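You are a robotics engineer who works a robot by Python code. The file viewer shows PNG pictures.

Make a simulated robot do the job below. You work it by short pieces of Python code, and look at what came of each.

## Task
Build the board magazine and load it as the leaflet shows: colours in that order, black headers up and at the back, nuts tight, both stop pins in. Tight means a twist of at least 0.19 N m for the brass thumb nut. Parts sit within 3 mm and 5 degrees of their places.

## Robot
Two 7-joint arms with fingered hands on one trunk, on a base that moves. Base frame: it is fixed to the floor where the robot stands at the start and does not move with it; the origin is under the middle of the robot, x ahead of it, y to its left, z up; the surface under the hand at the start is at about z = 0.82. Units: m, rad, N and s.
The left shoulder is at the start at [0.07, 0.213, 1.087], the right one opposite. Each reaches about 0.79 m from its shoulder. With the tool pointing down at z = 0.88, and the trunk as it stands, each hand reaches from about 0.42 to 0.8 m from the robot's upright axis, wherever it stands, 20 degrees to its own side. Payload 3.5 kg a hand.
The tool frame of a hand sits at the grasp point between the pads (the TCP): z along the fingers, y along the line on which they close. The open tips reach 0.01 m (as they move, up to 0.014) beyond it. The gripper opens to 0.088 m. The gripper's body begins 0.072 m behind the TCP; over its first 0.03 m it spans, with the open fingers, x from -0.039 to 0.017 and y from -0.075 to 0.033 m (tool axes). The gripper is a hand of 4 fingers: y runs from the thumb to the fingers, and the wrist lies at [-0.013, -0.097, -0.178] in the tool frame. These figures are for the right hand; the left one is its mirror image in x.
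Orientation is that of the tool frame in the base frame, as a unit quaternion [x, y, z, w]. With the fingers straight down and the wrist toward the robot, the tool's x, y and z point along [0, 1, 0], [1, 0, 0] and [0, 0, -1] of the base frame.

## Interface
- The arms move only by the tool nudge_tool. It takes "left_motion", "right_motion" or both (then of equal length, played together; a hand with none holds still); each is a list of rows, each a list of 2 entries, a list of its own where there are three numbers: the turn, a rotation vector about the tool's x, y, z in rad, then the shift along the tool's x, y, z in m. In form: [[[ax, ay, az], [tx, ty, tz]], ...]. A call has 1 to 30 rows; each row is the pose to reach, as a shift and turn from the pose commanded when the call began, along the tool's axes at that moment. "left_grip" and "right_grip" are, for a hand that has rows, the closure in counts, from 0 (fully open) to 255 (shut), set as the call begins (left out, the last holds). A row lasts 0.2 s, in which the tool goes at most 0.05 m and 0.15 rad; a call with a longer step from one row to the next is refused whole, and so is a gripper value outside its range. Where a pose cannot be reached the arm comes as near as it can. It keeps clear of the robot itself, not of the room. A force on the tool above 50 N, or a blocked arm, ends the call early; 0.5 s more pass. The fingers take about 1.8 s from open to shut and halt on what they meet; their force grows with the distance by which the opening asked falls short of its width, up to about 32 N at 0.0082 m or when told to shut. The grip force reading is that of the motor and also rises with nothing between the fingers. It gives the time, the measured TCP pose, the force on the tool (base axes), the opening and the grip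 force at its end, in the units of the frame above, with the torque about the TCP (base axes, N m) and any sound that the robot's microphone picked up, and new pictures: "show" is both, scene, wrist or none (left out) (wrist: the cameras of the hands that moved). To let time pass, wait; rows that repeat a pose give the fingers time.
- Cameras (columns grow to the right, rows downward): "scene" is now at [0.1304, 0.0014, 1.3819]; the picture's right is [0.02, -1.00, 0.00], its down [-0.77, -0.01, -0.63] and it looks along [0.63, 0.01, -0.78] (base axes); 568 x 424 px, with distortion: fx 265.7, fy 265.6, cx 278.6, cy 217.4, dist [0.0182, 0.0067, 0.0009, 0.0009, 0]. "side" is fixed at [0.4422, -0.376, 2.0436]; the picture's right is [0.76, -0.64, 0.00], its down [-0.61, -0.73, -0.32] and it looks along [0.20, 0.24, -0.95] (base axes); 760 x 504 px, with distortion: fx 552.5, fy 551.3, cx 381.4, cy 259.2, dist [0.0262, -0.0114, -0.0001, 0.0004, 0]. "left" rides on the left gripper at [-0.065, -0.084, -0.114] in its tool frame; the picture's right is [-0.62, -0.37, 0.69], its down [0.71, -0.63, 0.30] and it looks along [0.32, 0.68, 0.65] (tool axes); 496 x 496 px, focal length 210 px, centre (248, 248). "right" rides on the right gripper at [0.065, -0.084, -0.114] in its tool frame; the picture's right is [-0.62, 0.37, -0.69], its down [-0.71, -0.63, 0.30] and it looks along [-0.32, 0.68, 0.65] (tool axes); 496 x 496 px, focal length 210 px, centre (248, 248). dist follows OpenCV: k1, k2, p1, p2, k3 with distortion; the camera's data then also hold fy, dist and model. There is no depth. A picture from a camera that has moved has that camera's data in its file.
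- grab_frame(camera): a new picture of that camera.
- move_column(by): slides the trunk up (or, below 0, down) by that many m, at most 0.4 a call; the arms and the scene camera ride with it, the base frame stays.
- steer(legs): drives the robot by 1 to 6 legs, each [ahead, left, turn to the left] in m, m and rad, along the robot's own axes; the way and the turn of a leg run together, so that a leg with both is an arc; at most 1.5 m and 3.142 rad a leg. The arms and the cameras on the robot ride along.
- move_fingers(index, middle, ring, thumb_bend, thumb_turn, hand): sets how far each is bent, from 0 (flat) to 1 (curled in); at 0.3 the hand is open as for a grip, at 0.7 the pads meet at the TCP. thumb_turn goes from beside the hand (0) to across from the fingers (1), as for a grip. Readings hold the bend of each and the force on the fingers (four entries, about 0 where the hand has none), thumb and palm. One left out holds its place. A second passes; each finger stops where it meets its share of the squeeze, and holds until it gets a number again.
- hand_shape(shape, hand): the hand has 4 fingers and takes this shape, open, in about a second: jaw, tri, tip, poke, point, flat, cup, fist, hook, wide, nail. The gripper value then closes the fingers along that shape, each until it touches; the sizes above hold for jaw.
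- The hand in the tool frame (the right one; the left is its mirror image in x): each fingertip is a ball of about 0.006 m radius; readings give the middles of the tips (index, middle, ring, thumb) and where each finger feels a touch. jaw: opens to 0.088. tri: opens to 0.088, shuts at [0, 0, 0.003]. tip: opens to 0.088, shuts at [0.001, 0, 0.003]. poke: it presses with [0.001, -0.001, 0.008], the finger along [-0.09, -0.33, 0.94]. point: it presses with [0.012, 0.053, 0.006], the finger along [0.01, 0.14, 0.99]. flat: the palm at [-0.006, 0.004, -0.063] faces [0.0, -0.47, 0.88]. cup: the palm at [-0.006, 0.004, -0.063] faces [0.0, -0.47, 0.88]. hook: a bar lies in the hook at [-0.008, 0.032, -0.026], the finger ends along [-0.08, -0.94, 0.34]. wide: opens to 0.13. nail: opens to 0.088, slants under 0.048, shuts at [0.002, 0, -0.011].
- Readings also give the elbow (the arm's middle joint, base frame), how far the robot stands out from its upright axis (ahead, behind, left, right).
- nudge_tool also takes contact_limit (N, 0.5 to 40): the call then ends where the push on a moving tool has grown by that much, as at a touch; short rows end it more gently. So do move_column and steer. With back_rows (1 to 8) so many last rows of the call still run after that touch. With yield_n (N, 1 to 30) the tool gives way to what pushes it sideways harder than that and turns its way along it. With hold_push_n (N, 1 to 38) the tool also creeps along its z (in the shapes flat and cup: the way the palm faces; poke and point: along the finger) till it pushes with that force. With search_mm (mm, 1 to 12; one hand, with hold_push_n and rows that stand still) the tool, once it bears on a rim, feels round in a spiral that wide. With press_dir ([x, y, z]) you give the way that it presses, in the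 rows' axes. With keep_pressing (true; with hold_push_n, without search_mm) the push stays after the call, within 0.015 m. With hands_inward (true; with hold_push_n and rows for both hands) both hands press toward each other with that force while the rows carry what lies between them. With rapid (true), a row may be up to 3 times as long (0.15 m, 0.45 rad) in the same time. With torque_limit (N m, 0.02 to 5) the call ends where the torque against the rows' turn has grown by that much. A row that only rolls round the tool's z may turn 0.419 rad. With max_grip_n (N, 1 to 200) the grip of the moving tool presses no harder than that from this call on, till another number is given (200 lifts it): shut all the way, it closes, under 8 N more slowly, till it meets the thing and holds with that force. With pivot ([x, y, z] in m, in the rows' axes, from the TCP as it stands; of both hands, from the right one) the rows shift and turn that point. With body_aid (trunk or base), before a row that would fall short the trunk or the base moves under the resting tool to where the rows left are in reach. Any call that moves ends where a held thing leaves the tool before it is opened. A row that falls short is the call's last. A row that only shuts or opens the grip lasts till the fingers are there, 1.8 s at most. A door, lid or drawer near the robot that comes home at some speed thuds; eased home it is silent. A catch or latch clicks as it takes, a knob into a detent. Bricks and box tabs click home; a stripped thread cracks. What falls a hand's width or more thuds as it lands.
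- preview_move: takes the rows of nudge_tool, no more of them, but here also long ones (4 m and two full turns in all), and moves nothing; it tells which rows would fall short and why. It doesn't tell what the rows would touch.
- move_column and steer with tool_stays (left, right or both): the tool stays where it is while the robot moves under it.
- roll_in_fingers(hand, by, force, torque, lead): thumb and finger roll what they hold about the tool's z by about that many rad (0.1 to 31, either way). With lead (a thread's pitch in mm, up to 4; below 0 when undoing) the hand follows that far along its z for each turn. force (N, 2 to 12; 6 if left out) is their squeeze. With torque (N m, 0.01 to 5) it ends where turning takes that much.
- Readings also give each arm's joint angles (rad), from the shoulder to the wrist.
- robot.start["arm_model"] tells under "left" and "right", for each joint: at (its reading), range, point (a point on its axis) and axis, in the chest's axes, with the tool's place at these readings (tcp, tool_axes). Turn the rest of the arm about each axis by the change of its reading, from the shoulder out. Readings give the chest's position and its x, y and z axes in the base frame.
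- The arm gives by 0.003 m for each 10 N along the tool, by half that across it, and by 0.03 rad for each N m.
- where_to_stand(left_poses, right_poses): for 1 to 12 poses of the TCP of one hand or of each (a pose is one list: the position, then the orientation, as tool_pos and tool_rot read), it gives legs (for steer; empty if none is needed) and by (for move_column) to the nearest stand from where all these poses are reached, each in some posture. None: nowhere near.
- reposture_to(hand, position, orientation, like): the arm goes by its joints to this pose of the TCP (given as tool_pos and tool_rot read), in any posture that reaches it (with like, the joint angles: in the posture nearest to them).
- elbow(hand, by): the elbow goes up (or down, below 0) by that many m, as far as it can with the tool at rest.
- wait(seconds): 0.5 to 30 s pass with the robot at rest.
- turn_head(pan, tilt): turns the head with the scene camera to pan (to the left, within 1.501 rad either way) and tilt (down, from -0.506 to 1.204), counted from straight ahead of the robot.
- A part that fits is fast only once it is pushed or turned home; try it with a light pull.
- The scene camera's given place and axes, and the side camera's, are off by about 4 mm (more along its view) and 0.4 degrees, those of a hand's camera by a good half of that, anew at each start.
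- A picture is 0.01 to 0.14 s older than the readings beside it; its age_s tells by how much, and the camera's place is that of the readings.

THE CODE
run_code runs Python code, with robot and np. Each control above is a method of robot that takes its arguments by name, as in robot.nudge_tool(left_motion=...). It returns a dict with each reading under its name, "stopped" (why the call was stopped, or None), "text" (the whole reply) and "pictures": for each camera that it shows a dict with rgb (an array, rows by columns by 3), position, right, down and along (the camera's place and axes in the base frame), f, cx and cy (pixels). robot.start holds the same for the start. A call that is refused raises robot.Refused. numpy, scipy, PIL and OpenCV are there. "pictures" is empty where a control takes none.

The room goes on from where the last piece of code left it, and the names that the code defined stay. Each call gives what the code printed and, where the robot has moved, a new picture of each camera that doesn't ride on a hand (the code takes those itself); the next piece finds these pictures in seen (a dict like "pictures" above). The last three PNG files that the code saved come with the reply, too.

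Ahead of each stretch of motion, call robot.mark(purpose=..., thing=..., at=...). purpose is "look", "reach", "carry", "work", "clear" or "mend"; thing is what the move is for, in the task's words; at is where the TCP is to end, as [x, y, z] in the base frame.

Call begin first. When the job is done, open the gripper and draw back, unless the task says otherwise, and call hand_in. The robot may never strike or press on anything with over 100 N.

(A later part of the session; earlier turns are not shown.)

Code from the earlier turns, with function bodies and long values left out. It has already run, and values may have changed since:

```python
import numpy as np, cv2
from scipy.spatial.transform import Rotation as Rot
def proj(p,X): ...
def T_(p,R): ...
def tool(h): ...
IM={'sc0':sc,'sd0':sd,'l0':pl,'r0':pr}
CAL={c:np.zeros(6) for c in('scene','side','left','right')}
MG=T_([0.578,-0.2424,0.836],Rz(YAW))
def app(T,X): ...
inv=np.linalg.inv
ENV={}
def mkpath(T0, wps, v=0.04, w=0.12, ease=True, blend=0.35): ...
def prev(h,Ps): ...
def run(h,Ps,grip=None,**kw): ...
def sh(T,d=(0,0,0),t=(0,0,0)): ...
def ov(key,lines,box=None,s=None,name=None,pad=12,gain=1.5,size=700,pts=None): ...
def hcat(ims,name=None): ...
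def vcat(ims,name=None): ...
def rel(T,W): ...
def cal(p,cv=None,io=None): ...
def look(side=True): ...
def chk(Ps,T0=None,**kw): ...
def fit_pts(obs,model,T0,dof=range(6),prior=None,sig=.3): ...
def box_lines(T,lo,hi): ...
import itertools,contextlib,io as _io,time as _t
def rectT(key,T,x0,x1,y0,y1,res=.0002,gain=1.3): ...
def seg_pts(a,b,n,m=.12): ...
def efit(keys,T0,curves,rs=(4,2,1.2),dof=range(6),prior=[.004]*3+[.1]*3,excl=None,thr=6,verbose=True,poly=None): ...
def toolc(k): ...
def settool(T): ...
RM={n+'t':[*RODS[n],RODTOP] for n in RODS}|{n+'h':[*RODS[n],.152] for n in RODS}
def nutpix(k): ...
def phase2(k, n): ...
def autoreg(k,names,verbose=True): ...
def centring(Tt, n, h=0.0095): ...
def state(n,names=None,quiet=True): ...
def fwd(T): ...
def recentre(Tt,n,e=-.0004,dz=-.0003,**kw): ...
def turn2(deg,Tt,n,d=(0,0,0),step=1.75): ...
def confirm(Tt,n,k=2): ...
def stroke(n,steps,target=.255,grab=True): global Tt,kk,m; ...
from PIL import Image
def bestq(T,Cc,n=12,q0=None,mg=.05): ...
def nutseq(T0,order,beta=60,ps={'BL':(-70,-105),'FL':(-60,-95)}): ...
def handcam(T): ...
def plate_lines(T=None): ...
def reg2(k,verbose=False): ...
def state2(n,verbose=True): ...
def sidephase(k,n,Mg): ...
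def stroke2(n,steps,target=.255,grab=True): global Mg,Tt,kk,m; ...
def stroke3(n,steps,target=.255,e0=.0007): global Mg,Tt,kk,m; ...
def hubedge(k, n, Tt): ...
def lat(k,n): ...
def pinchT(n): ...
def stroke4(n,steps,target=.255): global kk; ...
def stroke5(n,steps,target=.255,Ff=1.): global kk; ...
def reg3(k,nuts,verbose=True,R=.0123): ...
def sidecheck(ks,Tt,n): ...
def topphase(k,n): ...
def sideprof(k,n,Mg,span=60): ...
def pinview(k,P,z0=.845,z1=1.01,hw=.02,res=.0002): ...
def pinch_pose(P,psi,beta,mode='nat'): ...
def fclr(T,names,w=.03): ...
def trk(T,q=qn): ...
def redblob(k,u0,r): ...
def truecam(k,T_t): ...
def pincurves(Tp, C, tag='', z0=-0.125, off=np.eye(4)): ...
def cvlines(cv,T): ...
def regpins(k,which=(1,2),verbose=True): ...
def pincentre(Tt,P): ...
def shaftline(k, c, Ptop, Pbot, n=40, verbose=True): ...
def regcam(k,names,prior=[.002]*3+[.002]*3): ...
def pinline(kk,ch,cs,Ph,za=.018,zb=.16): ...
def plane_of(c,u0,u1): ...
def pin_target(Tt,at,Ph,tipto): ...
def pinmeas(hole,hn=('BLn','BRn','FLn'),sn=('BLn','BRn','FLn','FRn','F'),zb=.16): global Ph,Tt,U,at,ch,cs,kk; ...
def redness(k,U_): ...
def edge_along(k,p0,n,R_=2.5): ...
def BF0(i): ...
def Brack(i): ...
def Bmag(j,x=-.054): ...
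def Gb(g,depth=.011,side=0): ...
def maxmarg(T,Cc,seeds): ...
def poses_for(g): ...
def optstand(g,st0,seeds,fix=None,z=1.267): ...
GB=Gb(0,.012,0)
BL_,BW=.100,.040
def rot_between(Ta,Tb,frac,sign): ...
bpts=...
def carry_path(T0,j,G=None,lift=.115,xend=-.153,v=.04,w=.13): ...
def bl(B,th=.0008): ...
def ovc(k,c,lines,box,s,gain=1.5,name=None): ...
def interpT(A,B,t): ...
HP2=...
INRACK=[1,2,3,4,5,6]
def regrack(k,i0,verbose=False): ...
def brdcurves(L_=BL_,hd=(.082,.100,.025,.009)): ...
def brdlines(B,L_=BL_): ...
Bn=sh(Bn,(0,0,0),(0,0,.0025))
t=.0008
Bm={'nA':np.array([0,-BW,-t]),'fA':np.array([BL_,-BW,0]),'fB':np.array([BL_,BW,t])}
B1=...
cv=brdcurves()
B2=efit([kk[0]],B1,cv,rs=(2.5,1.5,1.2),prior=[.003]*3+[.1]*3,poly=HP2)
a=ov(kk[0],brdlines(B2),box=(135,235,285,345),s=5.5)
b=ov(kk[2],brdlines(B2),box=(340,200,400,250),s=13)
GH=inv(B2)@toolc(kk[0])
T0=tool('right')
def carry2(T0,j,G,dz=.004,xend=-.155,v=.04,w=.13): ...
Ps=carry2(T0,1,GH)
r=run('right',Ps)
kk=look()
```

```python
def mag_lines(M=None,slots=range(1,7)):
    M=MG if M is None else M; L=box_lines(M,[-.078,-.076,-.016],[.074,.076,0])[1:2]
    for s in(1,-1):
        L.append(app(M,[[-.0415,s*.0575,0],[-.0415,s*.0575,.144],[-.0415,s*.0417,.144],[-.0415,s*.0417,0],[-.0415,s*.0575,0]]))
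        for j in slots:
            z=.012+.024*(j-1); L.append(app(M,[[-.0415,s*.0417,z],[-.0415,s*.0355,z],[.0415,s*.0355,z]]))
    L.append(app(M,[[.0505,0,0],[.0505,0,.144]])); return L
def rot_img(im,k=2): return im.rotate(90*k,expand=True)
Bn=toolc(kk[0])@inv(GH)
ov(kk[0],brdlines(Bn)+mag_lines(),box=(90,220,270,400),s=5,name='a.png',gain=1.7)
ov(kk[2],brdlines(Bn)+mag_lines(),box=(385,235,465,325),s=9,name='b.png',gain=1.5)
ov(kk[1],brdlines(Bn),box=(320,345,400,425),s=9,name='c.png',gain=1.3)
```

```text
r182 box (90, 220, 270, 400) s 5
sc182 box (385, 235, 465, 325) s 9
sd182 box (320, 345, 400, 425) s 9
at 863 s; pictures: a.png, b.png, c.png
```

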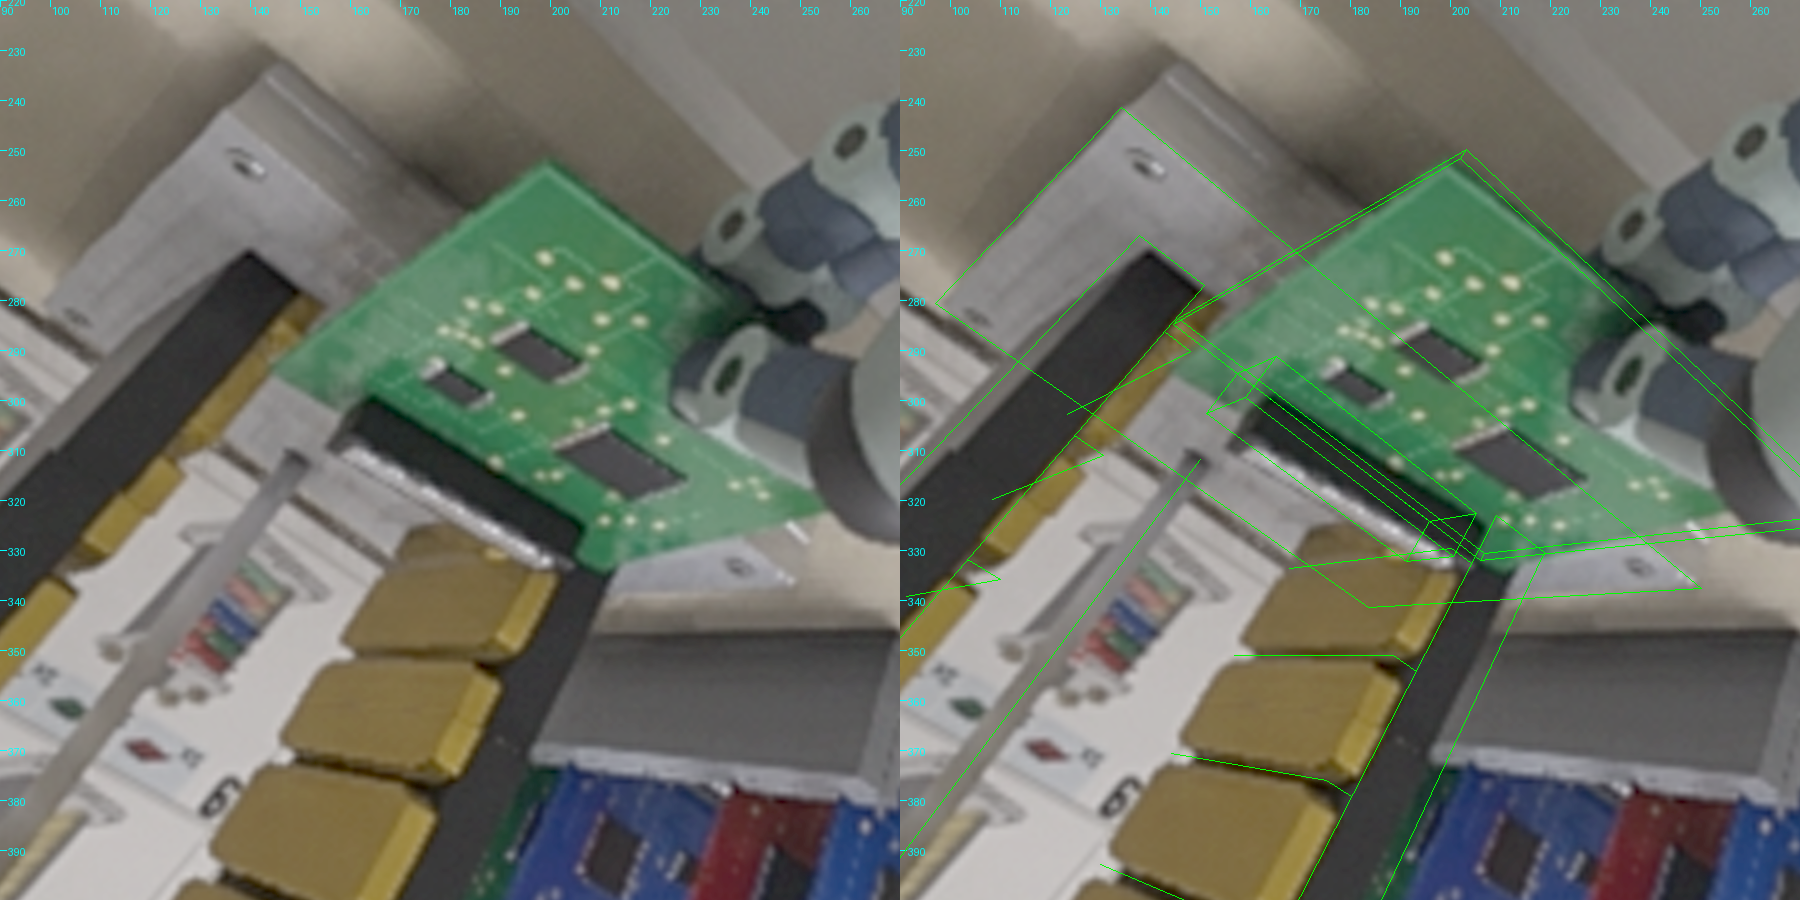

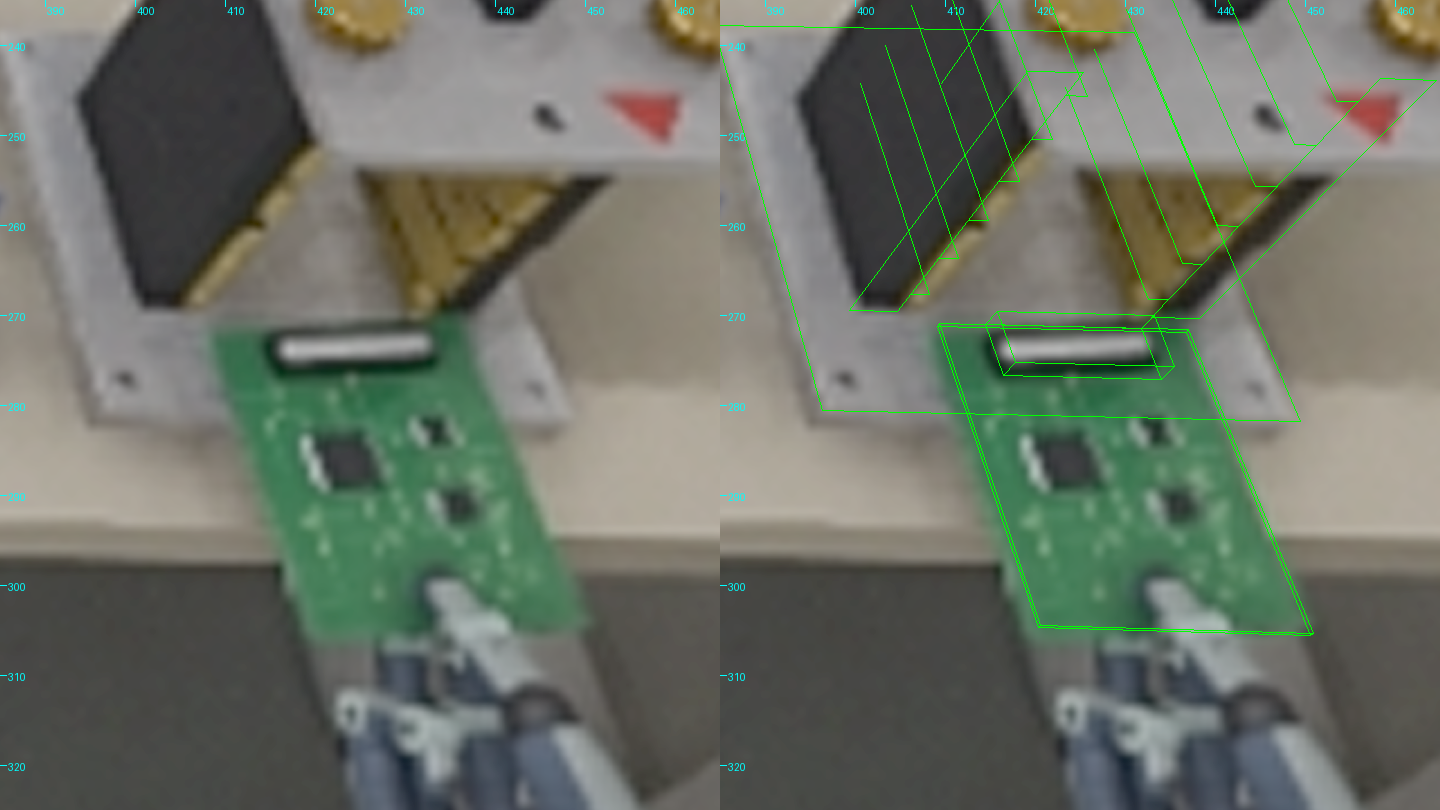

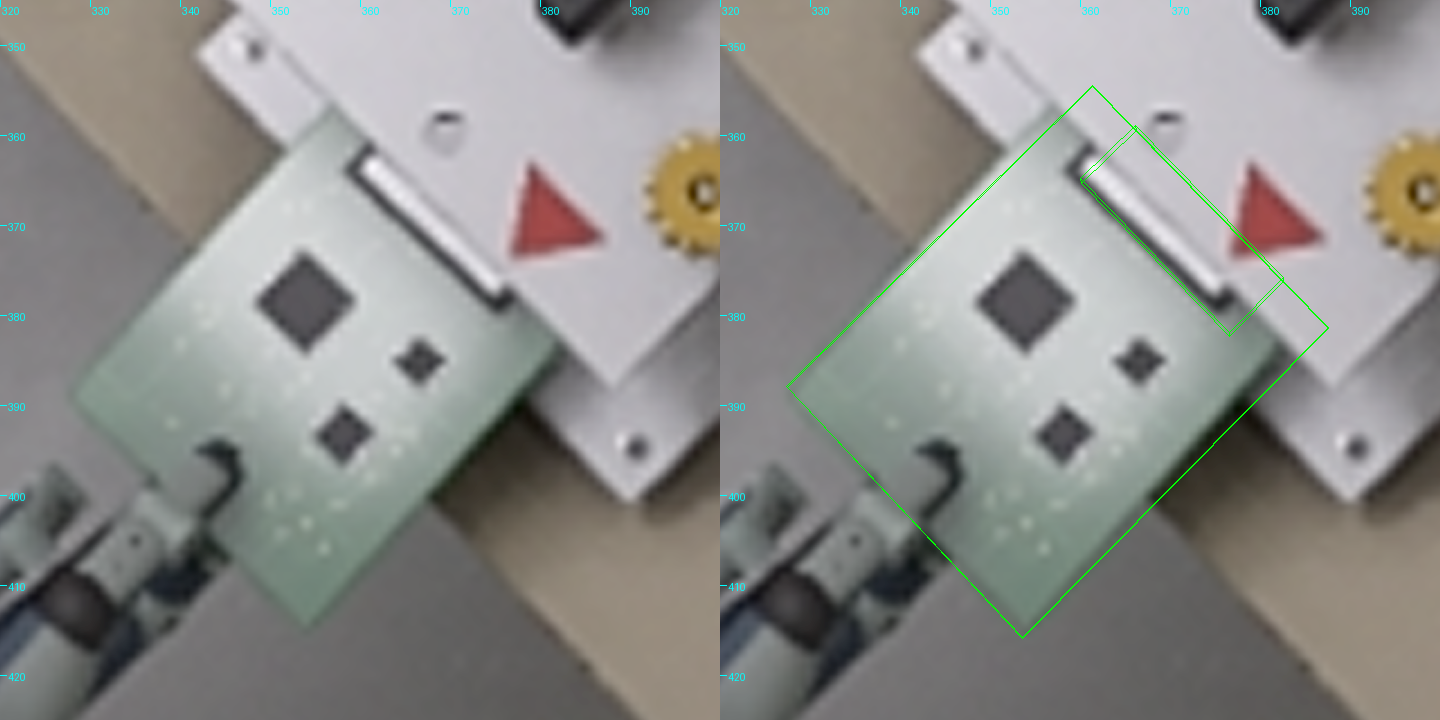

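```python
def setcam(k,c):
    # store a corrected copy of a picture under key k+'c' so that the fitting helpers use it
    p=dict(IM[k]); p.pop('R0',None); p.pop('io',None)
    for a in('position','right','down','along'): p[a]=np.array(c[a])
    p['cam']='fixed'; IM[k+'c']=p; return k+'c'
CAL['fixed']=np.zeros(6)
def movecam(c,D):
    c=dict(c); c['position']=app(D,c['position'])
    for a in('right','down','along'): c[a]=D[:3,:3]@c[a]
    return c
def inpoly(poly,u,m=2): return np.array([cv2.pointPolygonTest(poly.astype(np.float32),(float(a),float(b)),True)>-m for a,b in u])
def hull_of(c,X): return cv2.convexHull(proj(c,X).astype(np.float32))[:,0]
def magcurves(C):
    cv={'bF':seg_pts([-.078,-.076,0],[-.078,.076,0],30,.03),'bR':seg_pts([-.078,-.076,0],[.074,-.076,0],16,.05),'bL':seg_pts([-.078,.076,0],[-.04,.076,0],6,.1),'bV':seg_pts([-.078,-.076,0],[-.078,-.076,-.014],4,.15)}
    pc=pincurves(T_([.0505,0,.161],np.eye(3)),app(inv(MG),C),'p',z0=-.155); cv.update({n:(X[X[:,2]<.14],D[X[:,2]<.14]) for n,(X,D) in pc.items() if n[1]=='s'}); return cv
def regfront(k,Bguess,verbose=True,extra=None):
    c=cal(IM[k]); off=np.array([-.04,0,.03]); F0=MG@T_(off,np.eye(3)); H=hull_of(c,np.vstack(brdlines(Bguess))); cv={}
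    al=magcurves(c['position']); al.update(extra or {})
    for n,(X,D) in al.items():
        ok=~inpoly(H,proj(c,app(MG,X)),6)
        if ok.any(): cv[n]=(X[ok]-off,D[ok])
    Fg=efit([k],F0,cv,rs=(3,2,1.2),prior=[.002]*3+[.005]*3,verbose=verbose,poly=HP2); D=F0@inv(Fg)
    if verbose: rel(Fg,F0)
    return setcam(k,movecam(c,D)),D@toolc(k)
kh,Tt=regfront(kk[0],Bn)
ov(kh,mag_lines(),box=(0,220,270,496),s=3.3,name='a.png',gain=1.7)
hcat([rectT(kh,MG@T_([-.0405,0,0],np.stack([[0,-1,0],[0,0,1],[-1,0,0]],1)),a,b,-.005,.11,.00012,gain=1.8) for a,b in((-.065,-.02),(.02,.065))]+[rectT(kh,MG@T_([0,.0355,0],np.stack([[1,0,0],[0,0,1],[0,-1,0]],1)),-.05,.05,-.005,.11,.00012,gain=1.8)],'b.png')
```

```text
r182 {'bF': (6, -0.0, 0.11), 'bR': (15, -0.02, 0.17), 'bL': (4, -0.05, 0.2), 'bV': (4, -0.12, 0.12), 'ps+1': (16, 0.05, 0.08), 'ps-1': (16, -0.09, 0.12)}
sd [0.56 0.1  0.28 1.59 4.83 1.86]
pos mm [ 2.41  0.34 -1.33] rot deg [ 0.03 -0.01 -0.06]
r182c box (0, 220, 270, 496) s 3.3
at 863 s; pictures: a.png, b.png
```

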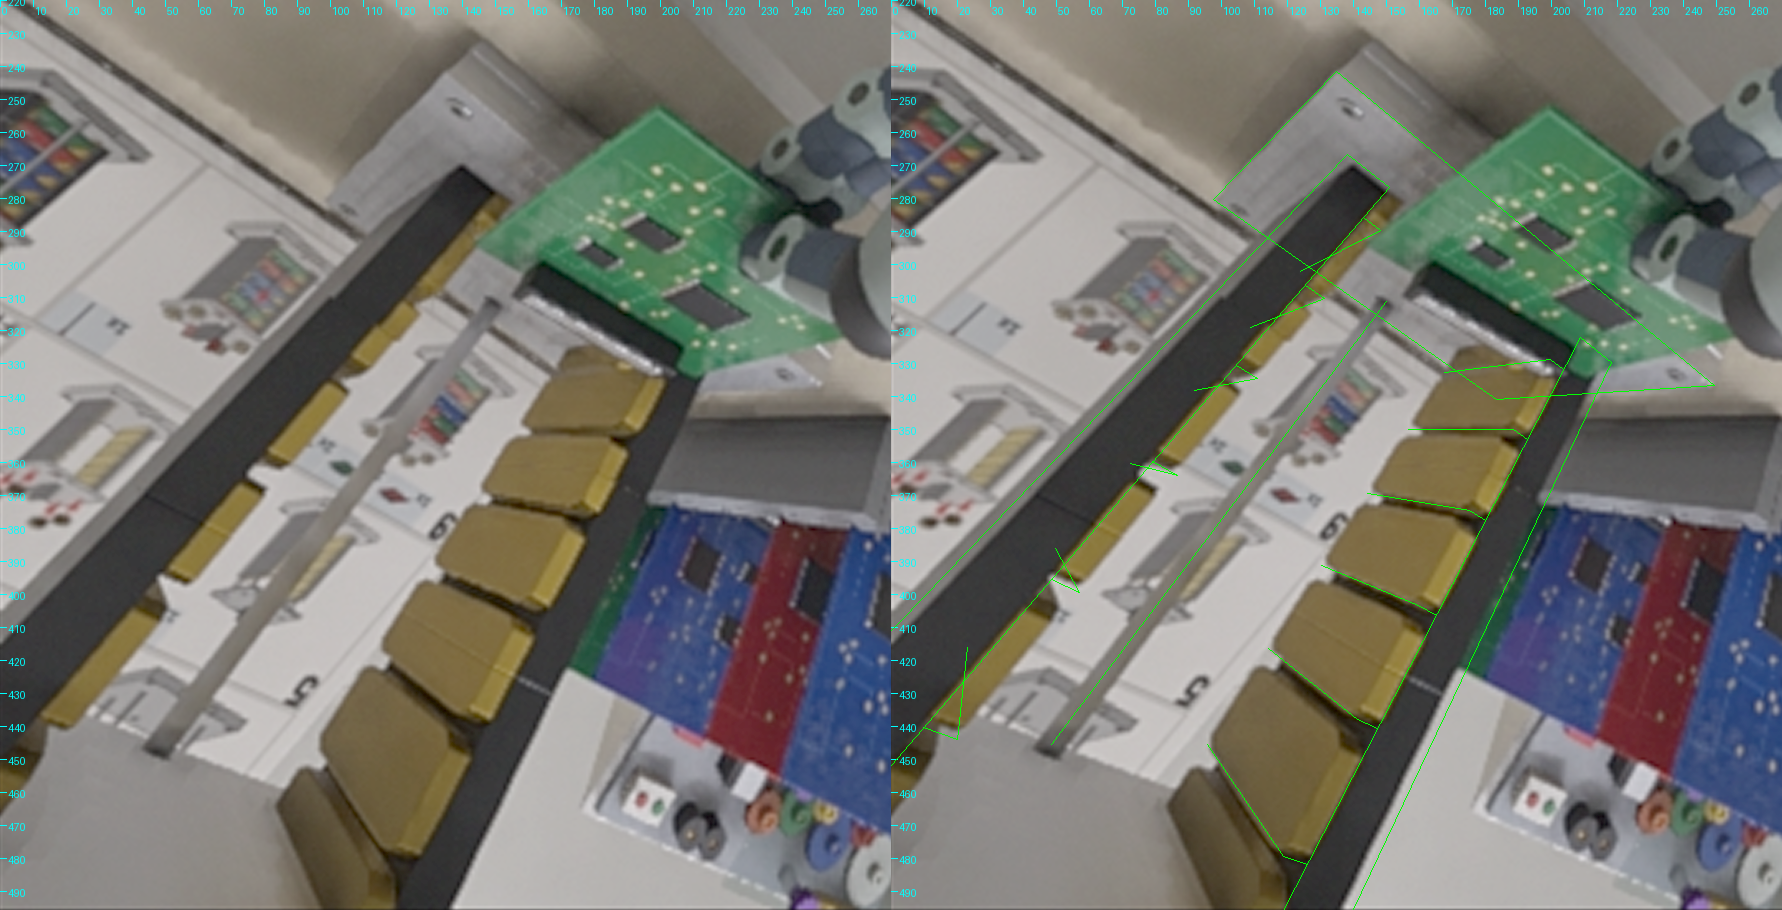

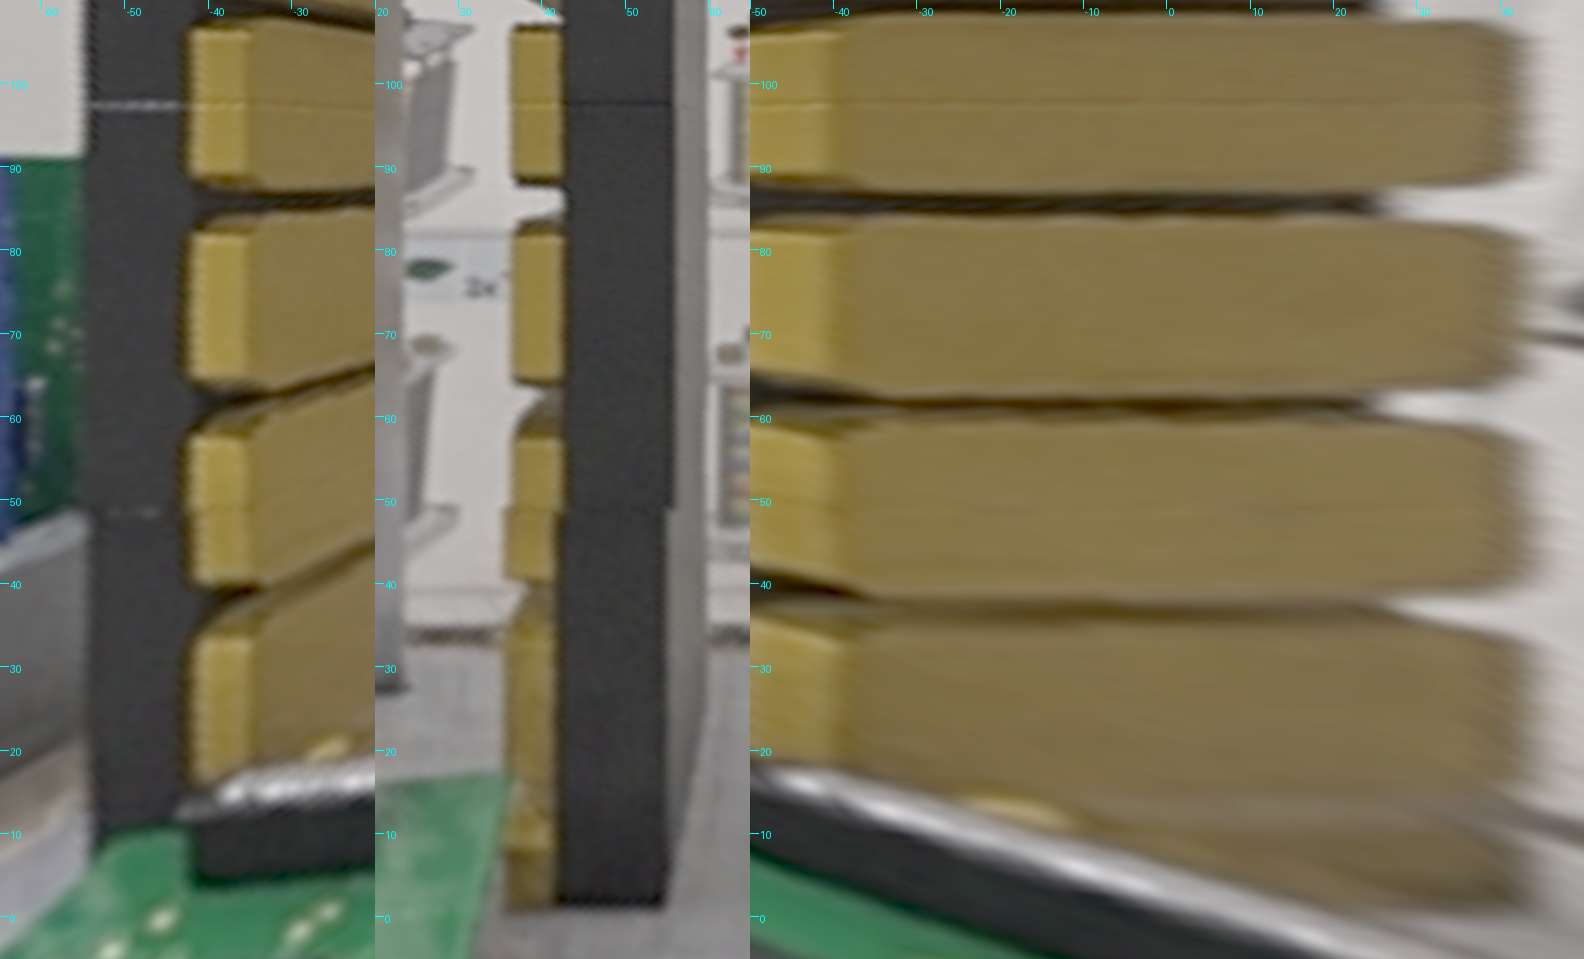

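```python
XF=-.0412
def stackcurves(jmin=1):
    cv={}; ZS=[.012+.024*j for j in range(6)]
    for s,nm in((1,'L'),(-1,'R')):
        cv['out'+nm]=seg_pts([XF,s*.0548,.003],[XF,s*.0548,.14],20,.02)
        for tag,y in(('mid',.0418),)+((('in',.0357),) if s<0 else ()):
            P=[seg_pts([XF,s*y,z+.005],[XF,s*y,z+.019],3,.1) for z in ZS[jmin-1:5]]
            if P: cv[tag+nm]=(np.vstack([p[0] for p in P]),np.vstack([p[1] for p in P]))
        for tag,dz,zs in(('lo',-.003,ZS[jmin:]),('hi',.003,ZS[jmin-1:])):
            P=[seg_pts([XF,s*.0368,z+dz],[XF,s*.0408,z+dz],3,.1) for z in zs]
            if P: cv[tag+nm]=(np.vstack([p[0] for p in P]),np.vstack([p[1] for p in P]))
    return cv
def magcurves(C):
    pc=pincurves(T_([.0505,0,.161],np.eye(3)),app(inv(MG),C),'p',z0=-.155); return {n:(X[X[:,2]<.14],D[X[:,2]<.14]) for n,(X,D) in pc.items() if n[1]=='s'}
sc_=stackcurves(); kh,Tt=regfront(kk[0],Bn,extra=sc_)
ov(kh,mag_lines()[:1]+cvlines({k_:(v[0][:1].repeat(2,0),0) for k_,v in sc_.items()},MG),box=(0,220,270,496),s=3.3,name='a.png',gain=1.7,pts=app(MG,np.vstack([v[0] for v in sc_.values()]+[[RM['sFR'],RM['sFL'],RM['sBR']]])))
hcat([rectT(kh,MG@T_([XF,0,0],np.stack([[0,-1,0],[0,0,1],[-1,0,0]],1)),a,b,-.005,.14,.00015,gain=1.8) for a,b in((-.065,-.02),(.02,.065))]+[rectT(kh,MG@T_([0,.0357,0],np.stack([[1,0,0],[0,0,1],[0,-1,0]],1)),-.05,.05,-.005,.14,.00015,gain=1.8)],'b.png')
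```

```text
r182 {'ps+1': (14, 0.2, 0.24), 'ps-1': (15, -0.03, 0.13), 'outL': (17, -0.0, 0.18), 'midL': (15, -0.16, 0.16), 'loL': (15, 0.63, 0.63), 'hiL': (10, -0.49, 0.49), 'outR': (13, -0.53, 0.79), 'midR': (12, 0.02, 0.03), 'inR': (14, 0.05, 0.12), 'loR': (8, 0.36, 0.41), 'hiR': (12, -0.06, 0.23)}
sd [0.36 0.12 0.07 1.27 4.67 1.18]
pos mm [ 1.1  -0.67  0.51] rot deg [-0.42  0.6   0.09]
r182c box (0, 220, 270, 496) s 3.3
at 863 s; pictures: a.png, b.png
```

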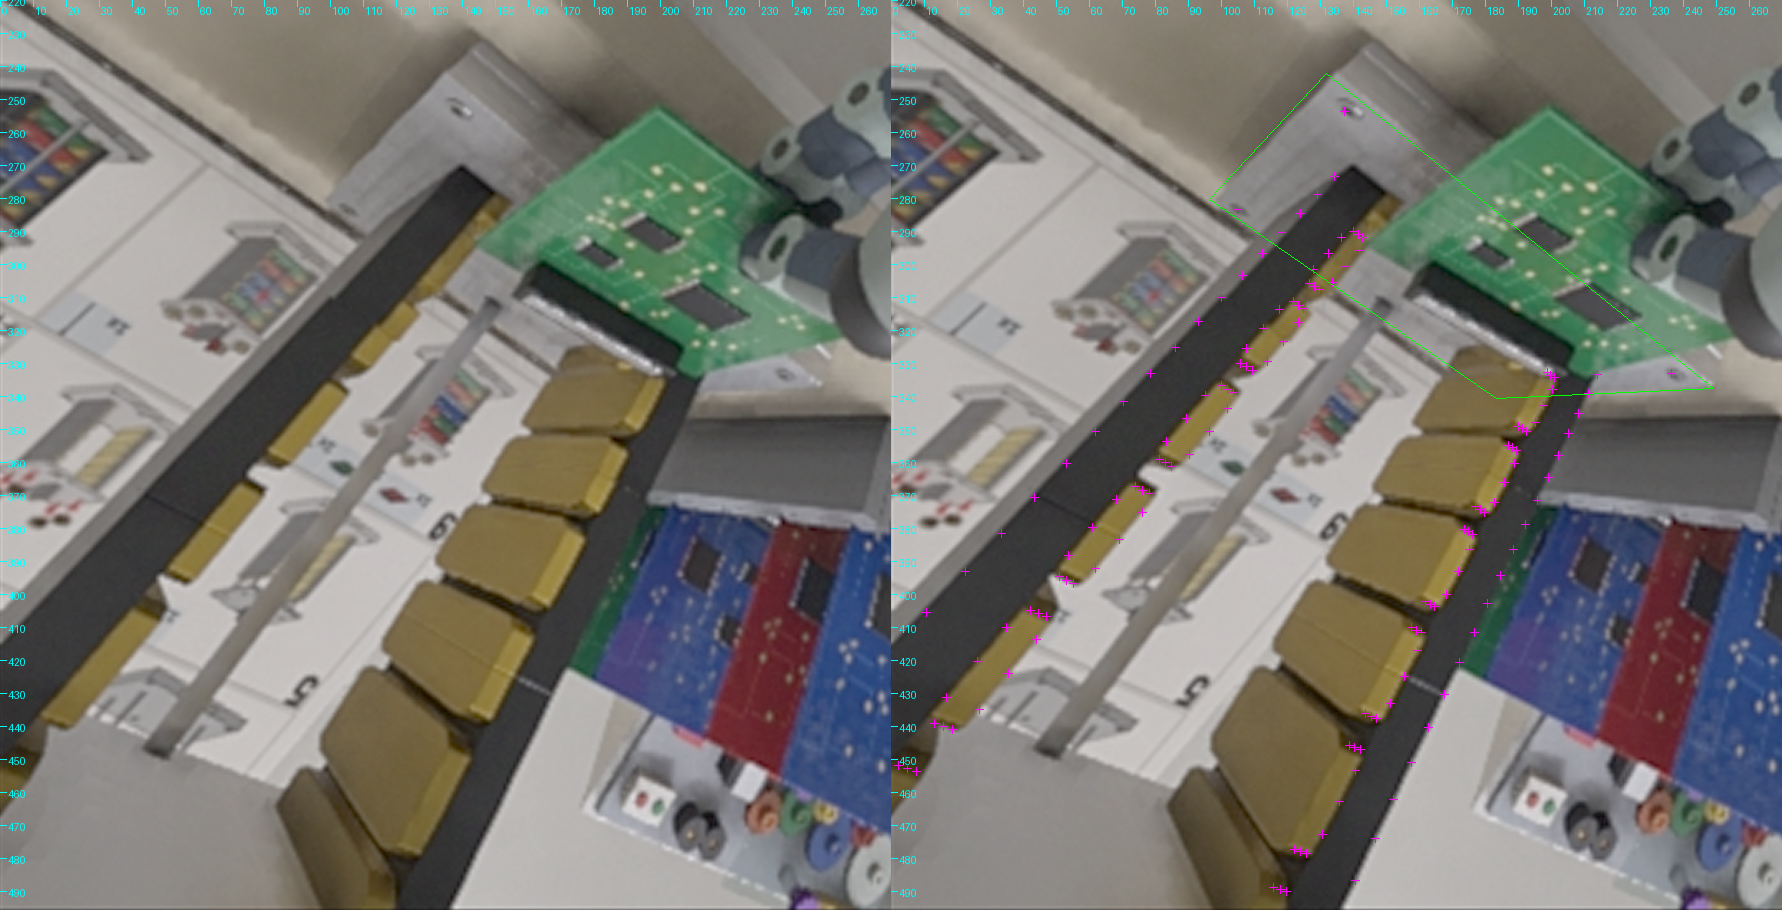

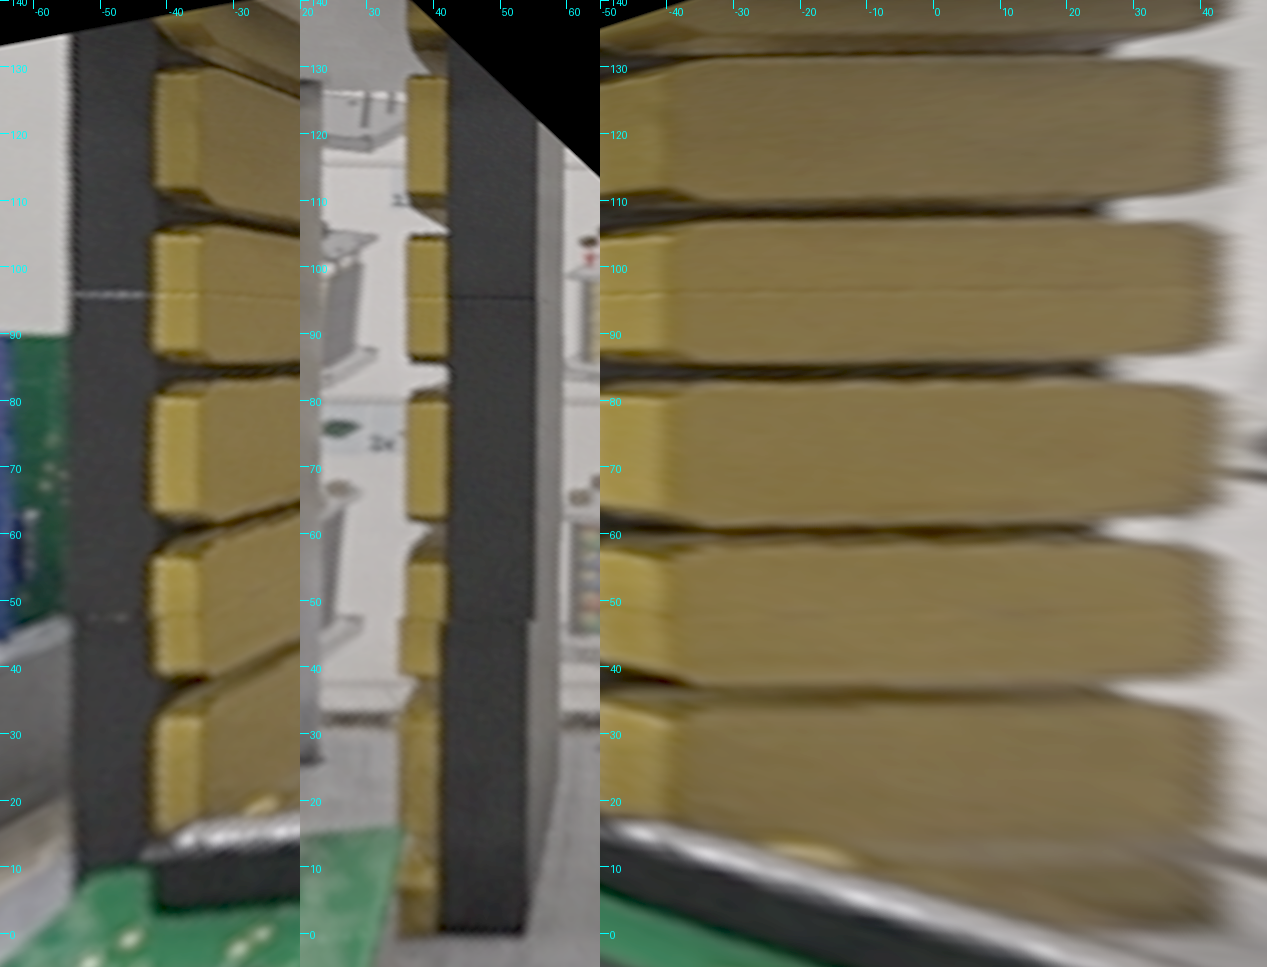

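```python
DY={1:[0,0,0],-1:[.0009,0,0]}
def stackcurves(jmin=1):
    cv={}; ZS=[.012+.024*j for j in range(6)]
    for s,nm in((1,'L'),(-1,'R')):
        al={}
        al['out']=seg_pts([XF,s*.0548,.003],[XF,s*.0548,.14],20,.02)
        for tag,y in(('mid',.0418),)+((('in',.0357),) if s<0 else ()):
            P=[seg_pts([XF,s*y,z+.005],[XF,s*y,z+.019],4,.1) for z in ZS[jmin-1:5]]
            if P: al[tag]=(np.vstack([p[0] for p in P]),np.vstack([p[1] for p in P]))
        for tag,dz,zs in(('lo',-.0028,ZS[jmin:]),('hi',.0028,ZS[jmin-1:])):
            P=[seg_pts([XF,s*.0368,z+dz],[XF,s*.0408,z+dz],3,.1) for z in zs]
            if P: al[tag]=(np.vstack([p[0] for p in P]),np.vstack([p[1] for p in P]))
        for tag,(X,D) in al.items():
            X=X.copy(); X[:,1]+=np.array(DY[s])[np.clip((X[:,2]/.048).astype(int),0,2)]; cv[tag+nm]=(X,D)
    return cv
def regfront(k,Bguess,verbose=True,jmin=1):
    c=cal(IM[k]); off=np.array([-.04,0,.06]); F0=MG@T_(off,np.eye(3)); H=hull_of(c,np.vstack(brdlines(Bguess))); cv={}
    al=magcurves(c['position']); al={n:(X[X[:,2]>.024*(jmin-1)+.003],D[X[:,2]>.024*(jmin-1)+.003]) for n,(X,D) in al.items()}; al.update(stackcurves(jmin))
    for n,(X,D) in al.items():
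        if not len(X): continue
        ok=~inpoly(H,proj(c,app(MG,X)),6)
        if ok.any(): cv[n]=(X[ok]-off,D[ok])
    Fg=efit([k],F0,cv,rs=(3,2,1.2),prior=[.002]*3+[.003]*3,verbose=verbose,poly=HP2); D=F0@inv(Fg)
    if verbose: rel(Fg,F0)
    return setcam(k,movecam(c,D)),D@toolc(k)
def regfixed(kk):
    with contextlib.redirect_stdout(_io.StringIO()):
        a=regcam(kk[1],['BLn','BRn','FLn','FRn','sFL','sFR'],[.001]*3+[.001]*3)[0]; b=regcam(kk[2],['BLn','BRn','FLn','FRn','sFL','F'],[.002]*3+[.002]*3)[0]
    return setcam(kk[1],a),setcam(kk[2],b)
def brdcurves():
    t=.0008
    return {'near':seg_pts([0,-BW,-t],[0,-.014,-t],8,.1),'sideA':seg_pts([0,-BW,-t],[BL_,-BW,-t],16,.05),'sideB':seg_pts([0,BW,t],[BL_,BW,t],20,.04),'farA':seg_pts([BL_,-BW,t],[BL_,-.029,t],4,.15),'farB':seg_pts([BL_,BW,t],[BL_,.033,t],2,.25),
            'oA':seg_pts([0,-BW,0],[.075,-BW,0],10,.05),'oB':seg_pts([0,BW,0],[.075,BW,0],10,.05),'oN':(np.vstack([seg_pts([0,s*BW,0],[0,s*.02,0],4,.15)[0] for s in(1,-1)]),np.tile([0,1.,0],(8,1))),'oF':(np.vstack([seg_pts([BL_,s*BW,0],[BL_,s*.028,0],2,.25)[0] for s in(1,-1)]),np.tile([0,1.,0],(4,1)))}
def fitboard(keys,B0,rs=(3,2,1.2),verbose=True,skip=()):
    cv=brdcurves(); hand=['near','sideA','sideB','farA','farB']; oth=['oA','oB','oN','oF']
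    ex={k:(oth if k[0]=='r' else hand+(['oF'] if k[:2]=='sd' else []))+list(skip) for k in keys}
    return efit(keys,B0,cv,rs=rs,prior=[.004]*3+[.1]*3,excl=ex,poly=HP2,verbose=verbose)
def slotreport(B,j):
    S=Bmag(j,0); E=inv(S)@B; X=app(E,[[BL_,BW,0],[BL_,-BW,0],[0,BW,0],[0,-BW,0]])*1000
    print('far L',X[0].round(1),'far R',X[1].round(1),'near L',X[2].round(1),'near R',X[3].round(1),'roll,pitch,yaw deg',np.degrees(Rot.from_matrix(E[:3,:3]).as_rotvec()).round(2))
kh,Tt=regfront(kk[0],Bn); ks,kc=regfixed(kk)
B1=fit_pts({(kh,'nA'):np.array([199.5,251.5]),(kh,'fA'):np.array([144.2,293.3]),(kh,'fB'):np.array([209,334.6])},Bm,Tt@inv(GH),prior=[.003,.004,.002,.15,.1,.1],sig=.5)
B2=fitboard([kh],B1); slotreport(B2,1); B3=fitboard([kh,ks,kc],B2); slotreport(B3,1)
a=ov(kh,brdlines(B3),box=(120,235,270,345),s=5.5); b=hcat([ov(kc,brdlines(B3),box=(400,262,460,312),s=7),ov(ks,brdlines(B3),box=(322,350,392,420),s=5)]); vcat([a,b],'a.png')
```

```text
r182 {'ps+1': (15, 0.11, 0.16), 'ps-1': (14, -0.12, 0.2), 'outL': (17, 0.09, 0.19), 'midL': (20, -0.1, 0.2), 'loL': (5, 1.23, 1.23), 'hiL': (10, -0.23, 0.28), 'outR': (11, -0.96, 0.96), 'midR': (20, 0.06, 0.08), 'inR': (19, 0.04, 0.07), 'loR': (11, -0.04, 0.69), 'hiR': (12, 0.19, 0.23)}
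sd [0.23 0.07 0.08 1.26 3.53 1.17]
pos mm [ 1.98 -0.28  0.71] rot deg [-0.2   0.09  0.14]
res px {'r182cnA': (-0.0, 0.1), 'r182cfA': (-0.3, -0.3), 'r182cfB': (0.3, 0.2)} sd [ 1.98  0.55  1.46 10.2  10.23  4.96]
r182c {'near': (8, -0.0, 0.03), 'sideA': (16, 0.05, 0.28), 'sideB': (7, -0.01, 0.18), 'farA': (4, 0.04, 0.09), 'farB': (2, 0.03, 0.07)}
sd [1.24 0.3  0.9  4.44 5.03 4.08]
far L [-54.   43.    0.1] far R [-49.9 -36.7   6.1] near L [-153.7   37.3   -5.9] near R [-149.5  -42.3    0.1] roll,pitch,yaw deg [-4.19 -3.56  3.13]
r182c {'near': (8, 0.01, 0.03), 'sideA': (15, 0.06, 0.37), 'sideB': (7, 0.09, 0.15), 'farA': (4, 0.22, 0.22), 'farB': (2, 0.03, 0.09)}
sd182c {'oA': (10, 0.28, 0.28), 'oB': (10, -0.43, 0.43), 'oN': (8, -0.23, 0.23)}
sc182c {'oA': (10, -0.32, 0.32), 'oB': (10, -0.25, 0.44), 'oN': (8, 0.57, 0.57), 'oF': (4, 0.09, 0.22)}
sd [0.31 0.16 0.26 3.66 2.66 3.16]
far L [-55.   42.2   0.5] far R [-51.3 -37.5   6.8] near L [-154.7   37.1   -5.2] near R [-151.   -42.6    1.1] roll,pitch,yaw deg [-4.48 -3.38  2.8 ]
r182c box (120, 235, 270, 345) s 5.5
sc182c box (400, 262, 460, 312) s 7
sd182c box (322, 350, 392, 420) s 5
at 863 s; pictures: a.png
```

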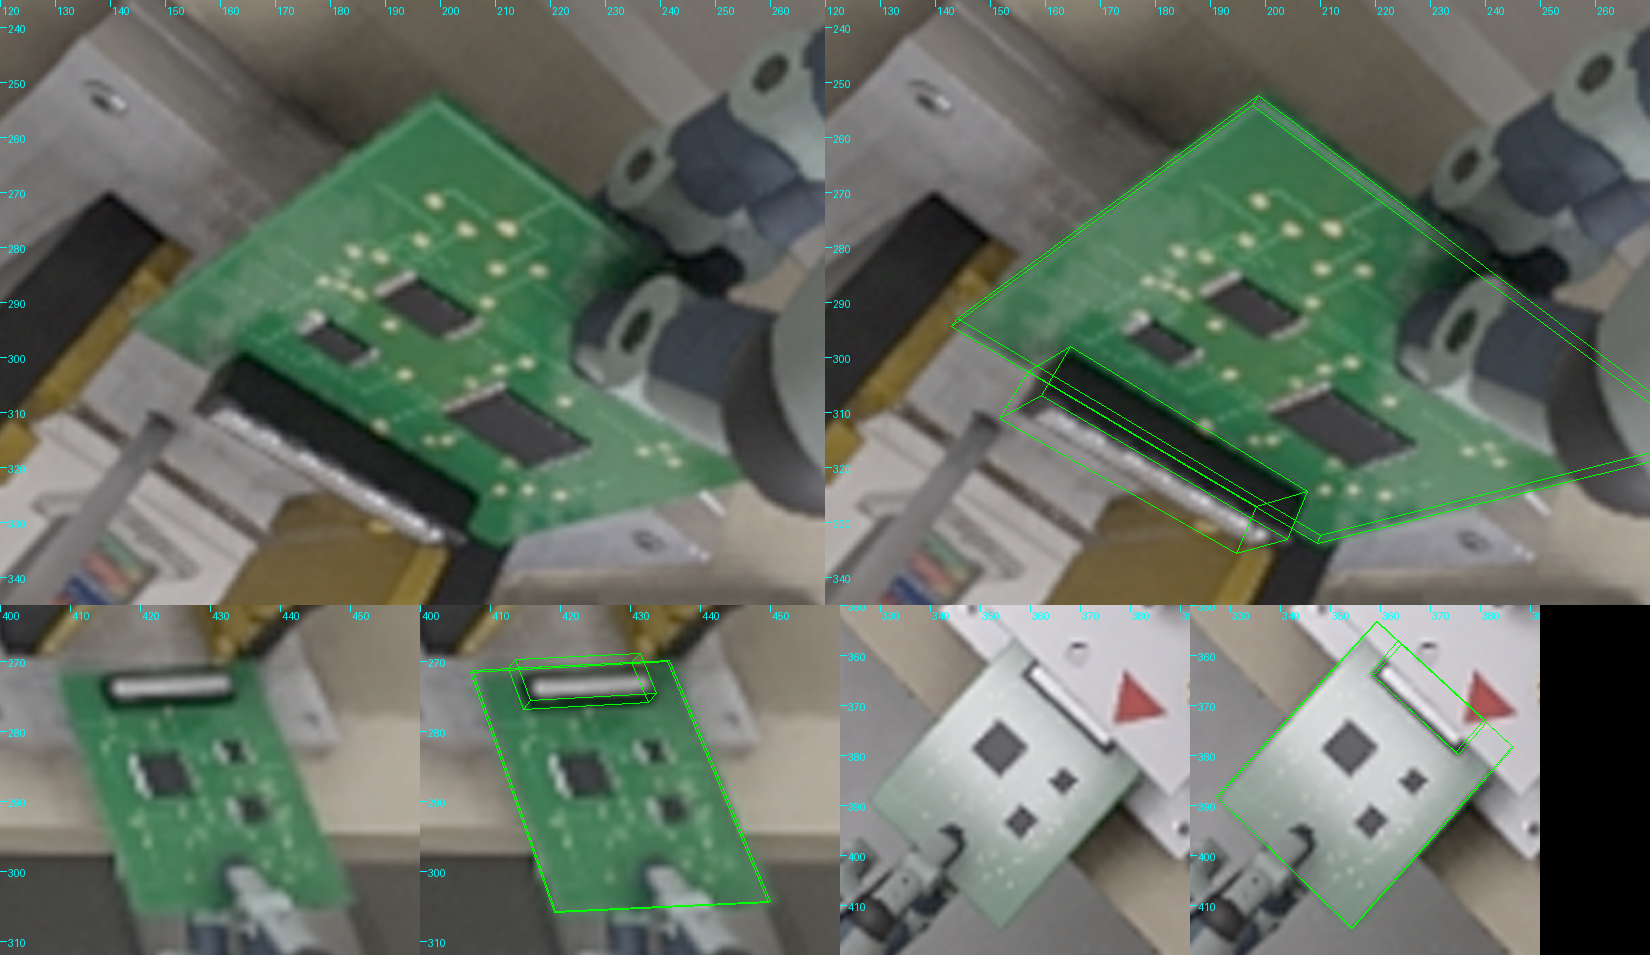

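```python
def avgT(A,B): return interpT(A,B,.5)
def measure_board(j,GH,rs=(3,2,1.2),B0=None,verbose=False,new=True):
    global kk,kh,ks,kc,Tt
    if new: kk=look()
    Bn=toolc(kk[0])@inv(GH); kh,Tt=regfront(kk[0],Bn,verbose,jmin=j); ks,kc=regfixed(kk)
    B2=fitboard([kh],Tt@inv(GH) if B0 is None else B0,rs,verbose); slotreport(B2,j); B3=fitboard([kh,ks,kc],B2,verbose=verbose); slotreport(B3,j); B=avgT(B2,B3); G=inv(B)@Tt
    print('change in hand:',end=' '); rel(inv(G),inv(GH))
    z=.012+.024*(j-1); mouth=[app(MG,[[XF,s*.0357,z-.0028],[XF,s*.0418,z-.0028],[XF,s*.0418,z+.0028],[XF,s*.0357,z+.0028]]) for s in(1,-1)]
    a=ov(kh,brdlines(B)[:6]+mouth,box=(120,235,270,355),s=5.5); b=hcat([ov(kc,brdlines(B)[:6],pad=8,size=330),ov(ks,brdlines(B)[:6],pad=6,size=330)]); vcat([a,b],'a.png'); return B,G
B=avgT(B2,B3); GH=inv(B)@Tt; YC=[.0004,.0004,0,0,0,0]
def slotpose(j,xfar,GH,dz=0): return sh(Bmag(j,xfar-BL_),(0,0,0),(0,YC[j-1],dz))@GH
Tg=slotpose(1,-.0455,GH); settool(Tt); Ps=mkpath(Tt,[Tg],v=.004,w=.03)+[Tg]
r=run('right',Ps); print(r['right_fingertips'])
B,GH=measure_board(1,GH)
```

```text
t 864.3 stopped: None | pos [0.4411, -0.2544, 0.8495] F [-0.3, 0.0, -0.7] M [0.02, 0.03, -0.01] w 0.0001 ff 20.0
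  q [2.698, 1.925, -0.438, 1.826, -0.201, 0.326, 1.311] elbow [0.071, -0.3461, 1.1533] chest [-0.009, 0.1316, 1.2674] fingers [7.8, 11.1, 0.0, 0.1, 18.1, 0.1]
  extra {'right_touch': [[0.0085, 0.0, 0.003], [-0.0081, 0.0005, 0.0019], None, [-0.0014, -0.0022, 0.002]], "right joints allow a turn about the tool's z of": [1.92, -1.396]}
  err mm [1.6309 1.1777 1.4161] deg [-0.4361 -0.111   0.1613]
[[0.0084, 0.0033, 0.0031], [-0.0077, 0.0041, 0.0036], [-0.0211, -0.0032, -0.0562], [-0.0016, -0.0048, 0.0014]]
far L [-46.6  44.2   4.4] far R [-44.6 -35.6  -0.9] near L [-146.6   41.7    5.3] near R [-144.6  -38.1    0. ] roll,pitch,yaw deg [3.77 0.56 1.42]
far L [-48.4  43.7   4.6] far R [-46.6 -36.2  -0. ] near L [-148.3   41.3    6.2] near R [-146.5  -38.5    1.6] roll,pitch,yaw deg [3.31 0.96 1.3 ]
change in hand: pos mm [-1.22 -0.58  1.12] rot deg [3.84 0.77 1.19]
r183c box (120, 235, 270, 355) s 5.5
sc183c box (398, 260, 455, 310) s 5
sd183c box (321, 343, 393, 417) s 4
at 864 s; pictures: scene, side, a.png
```

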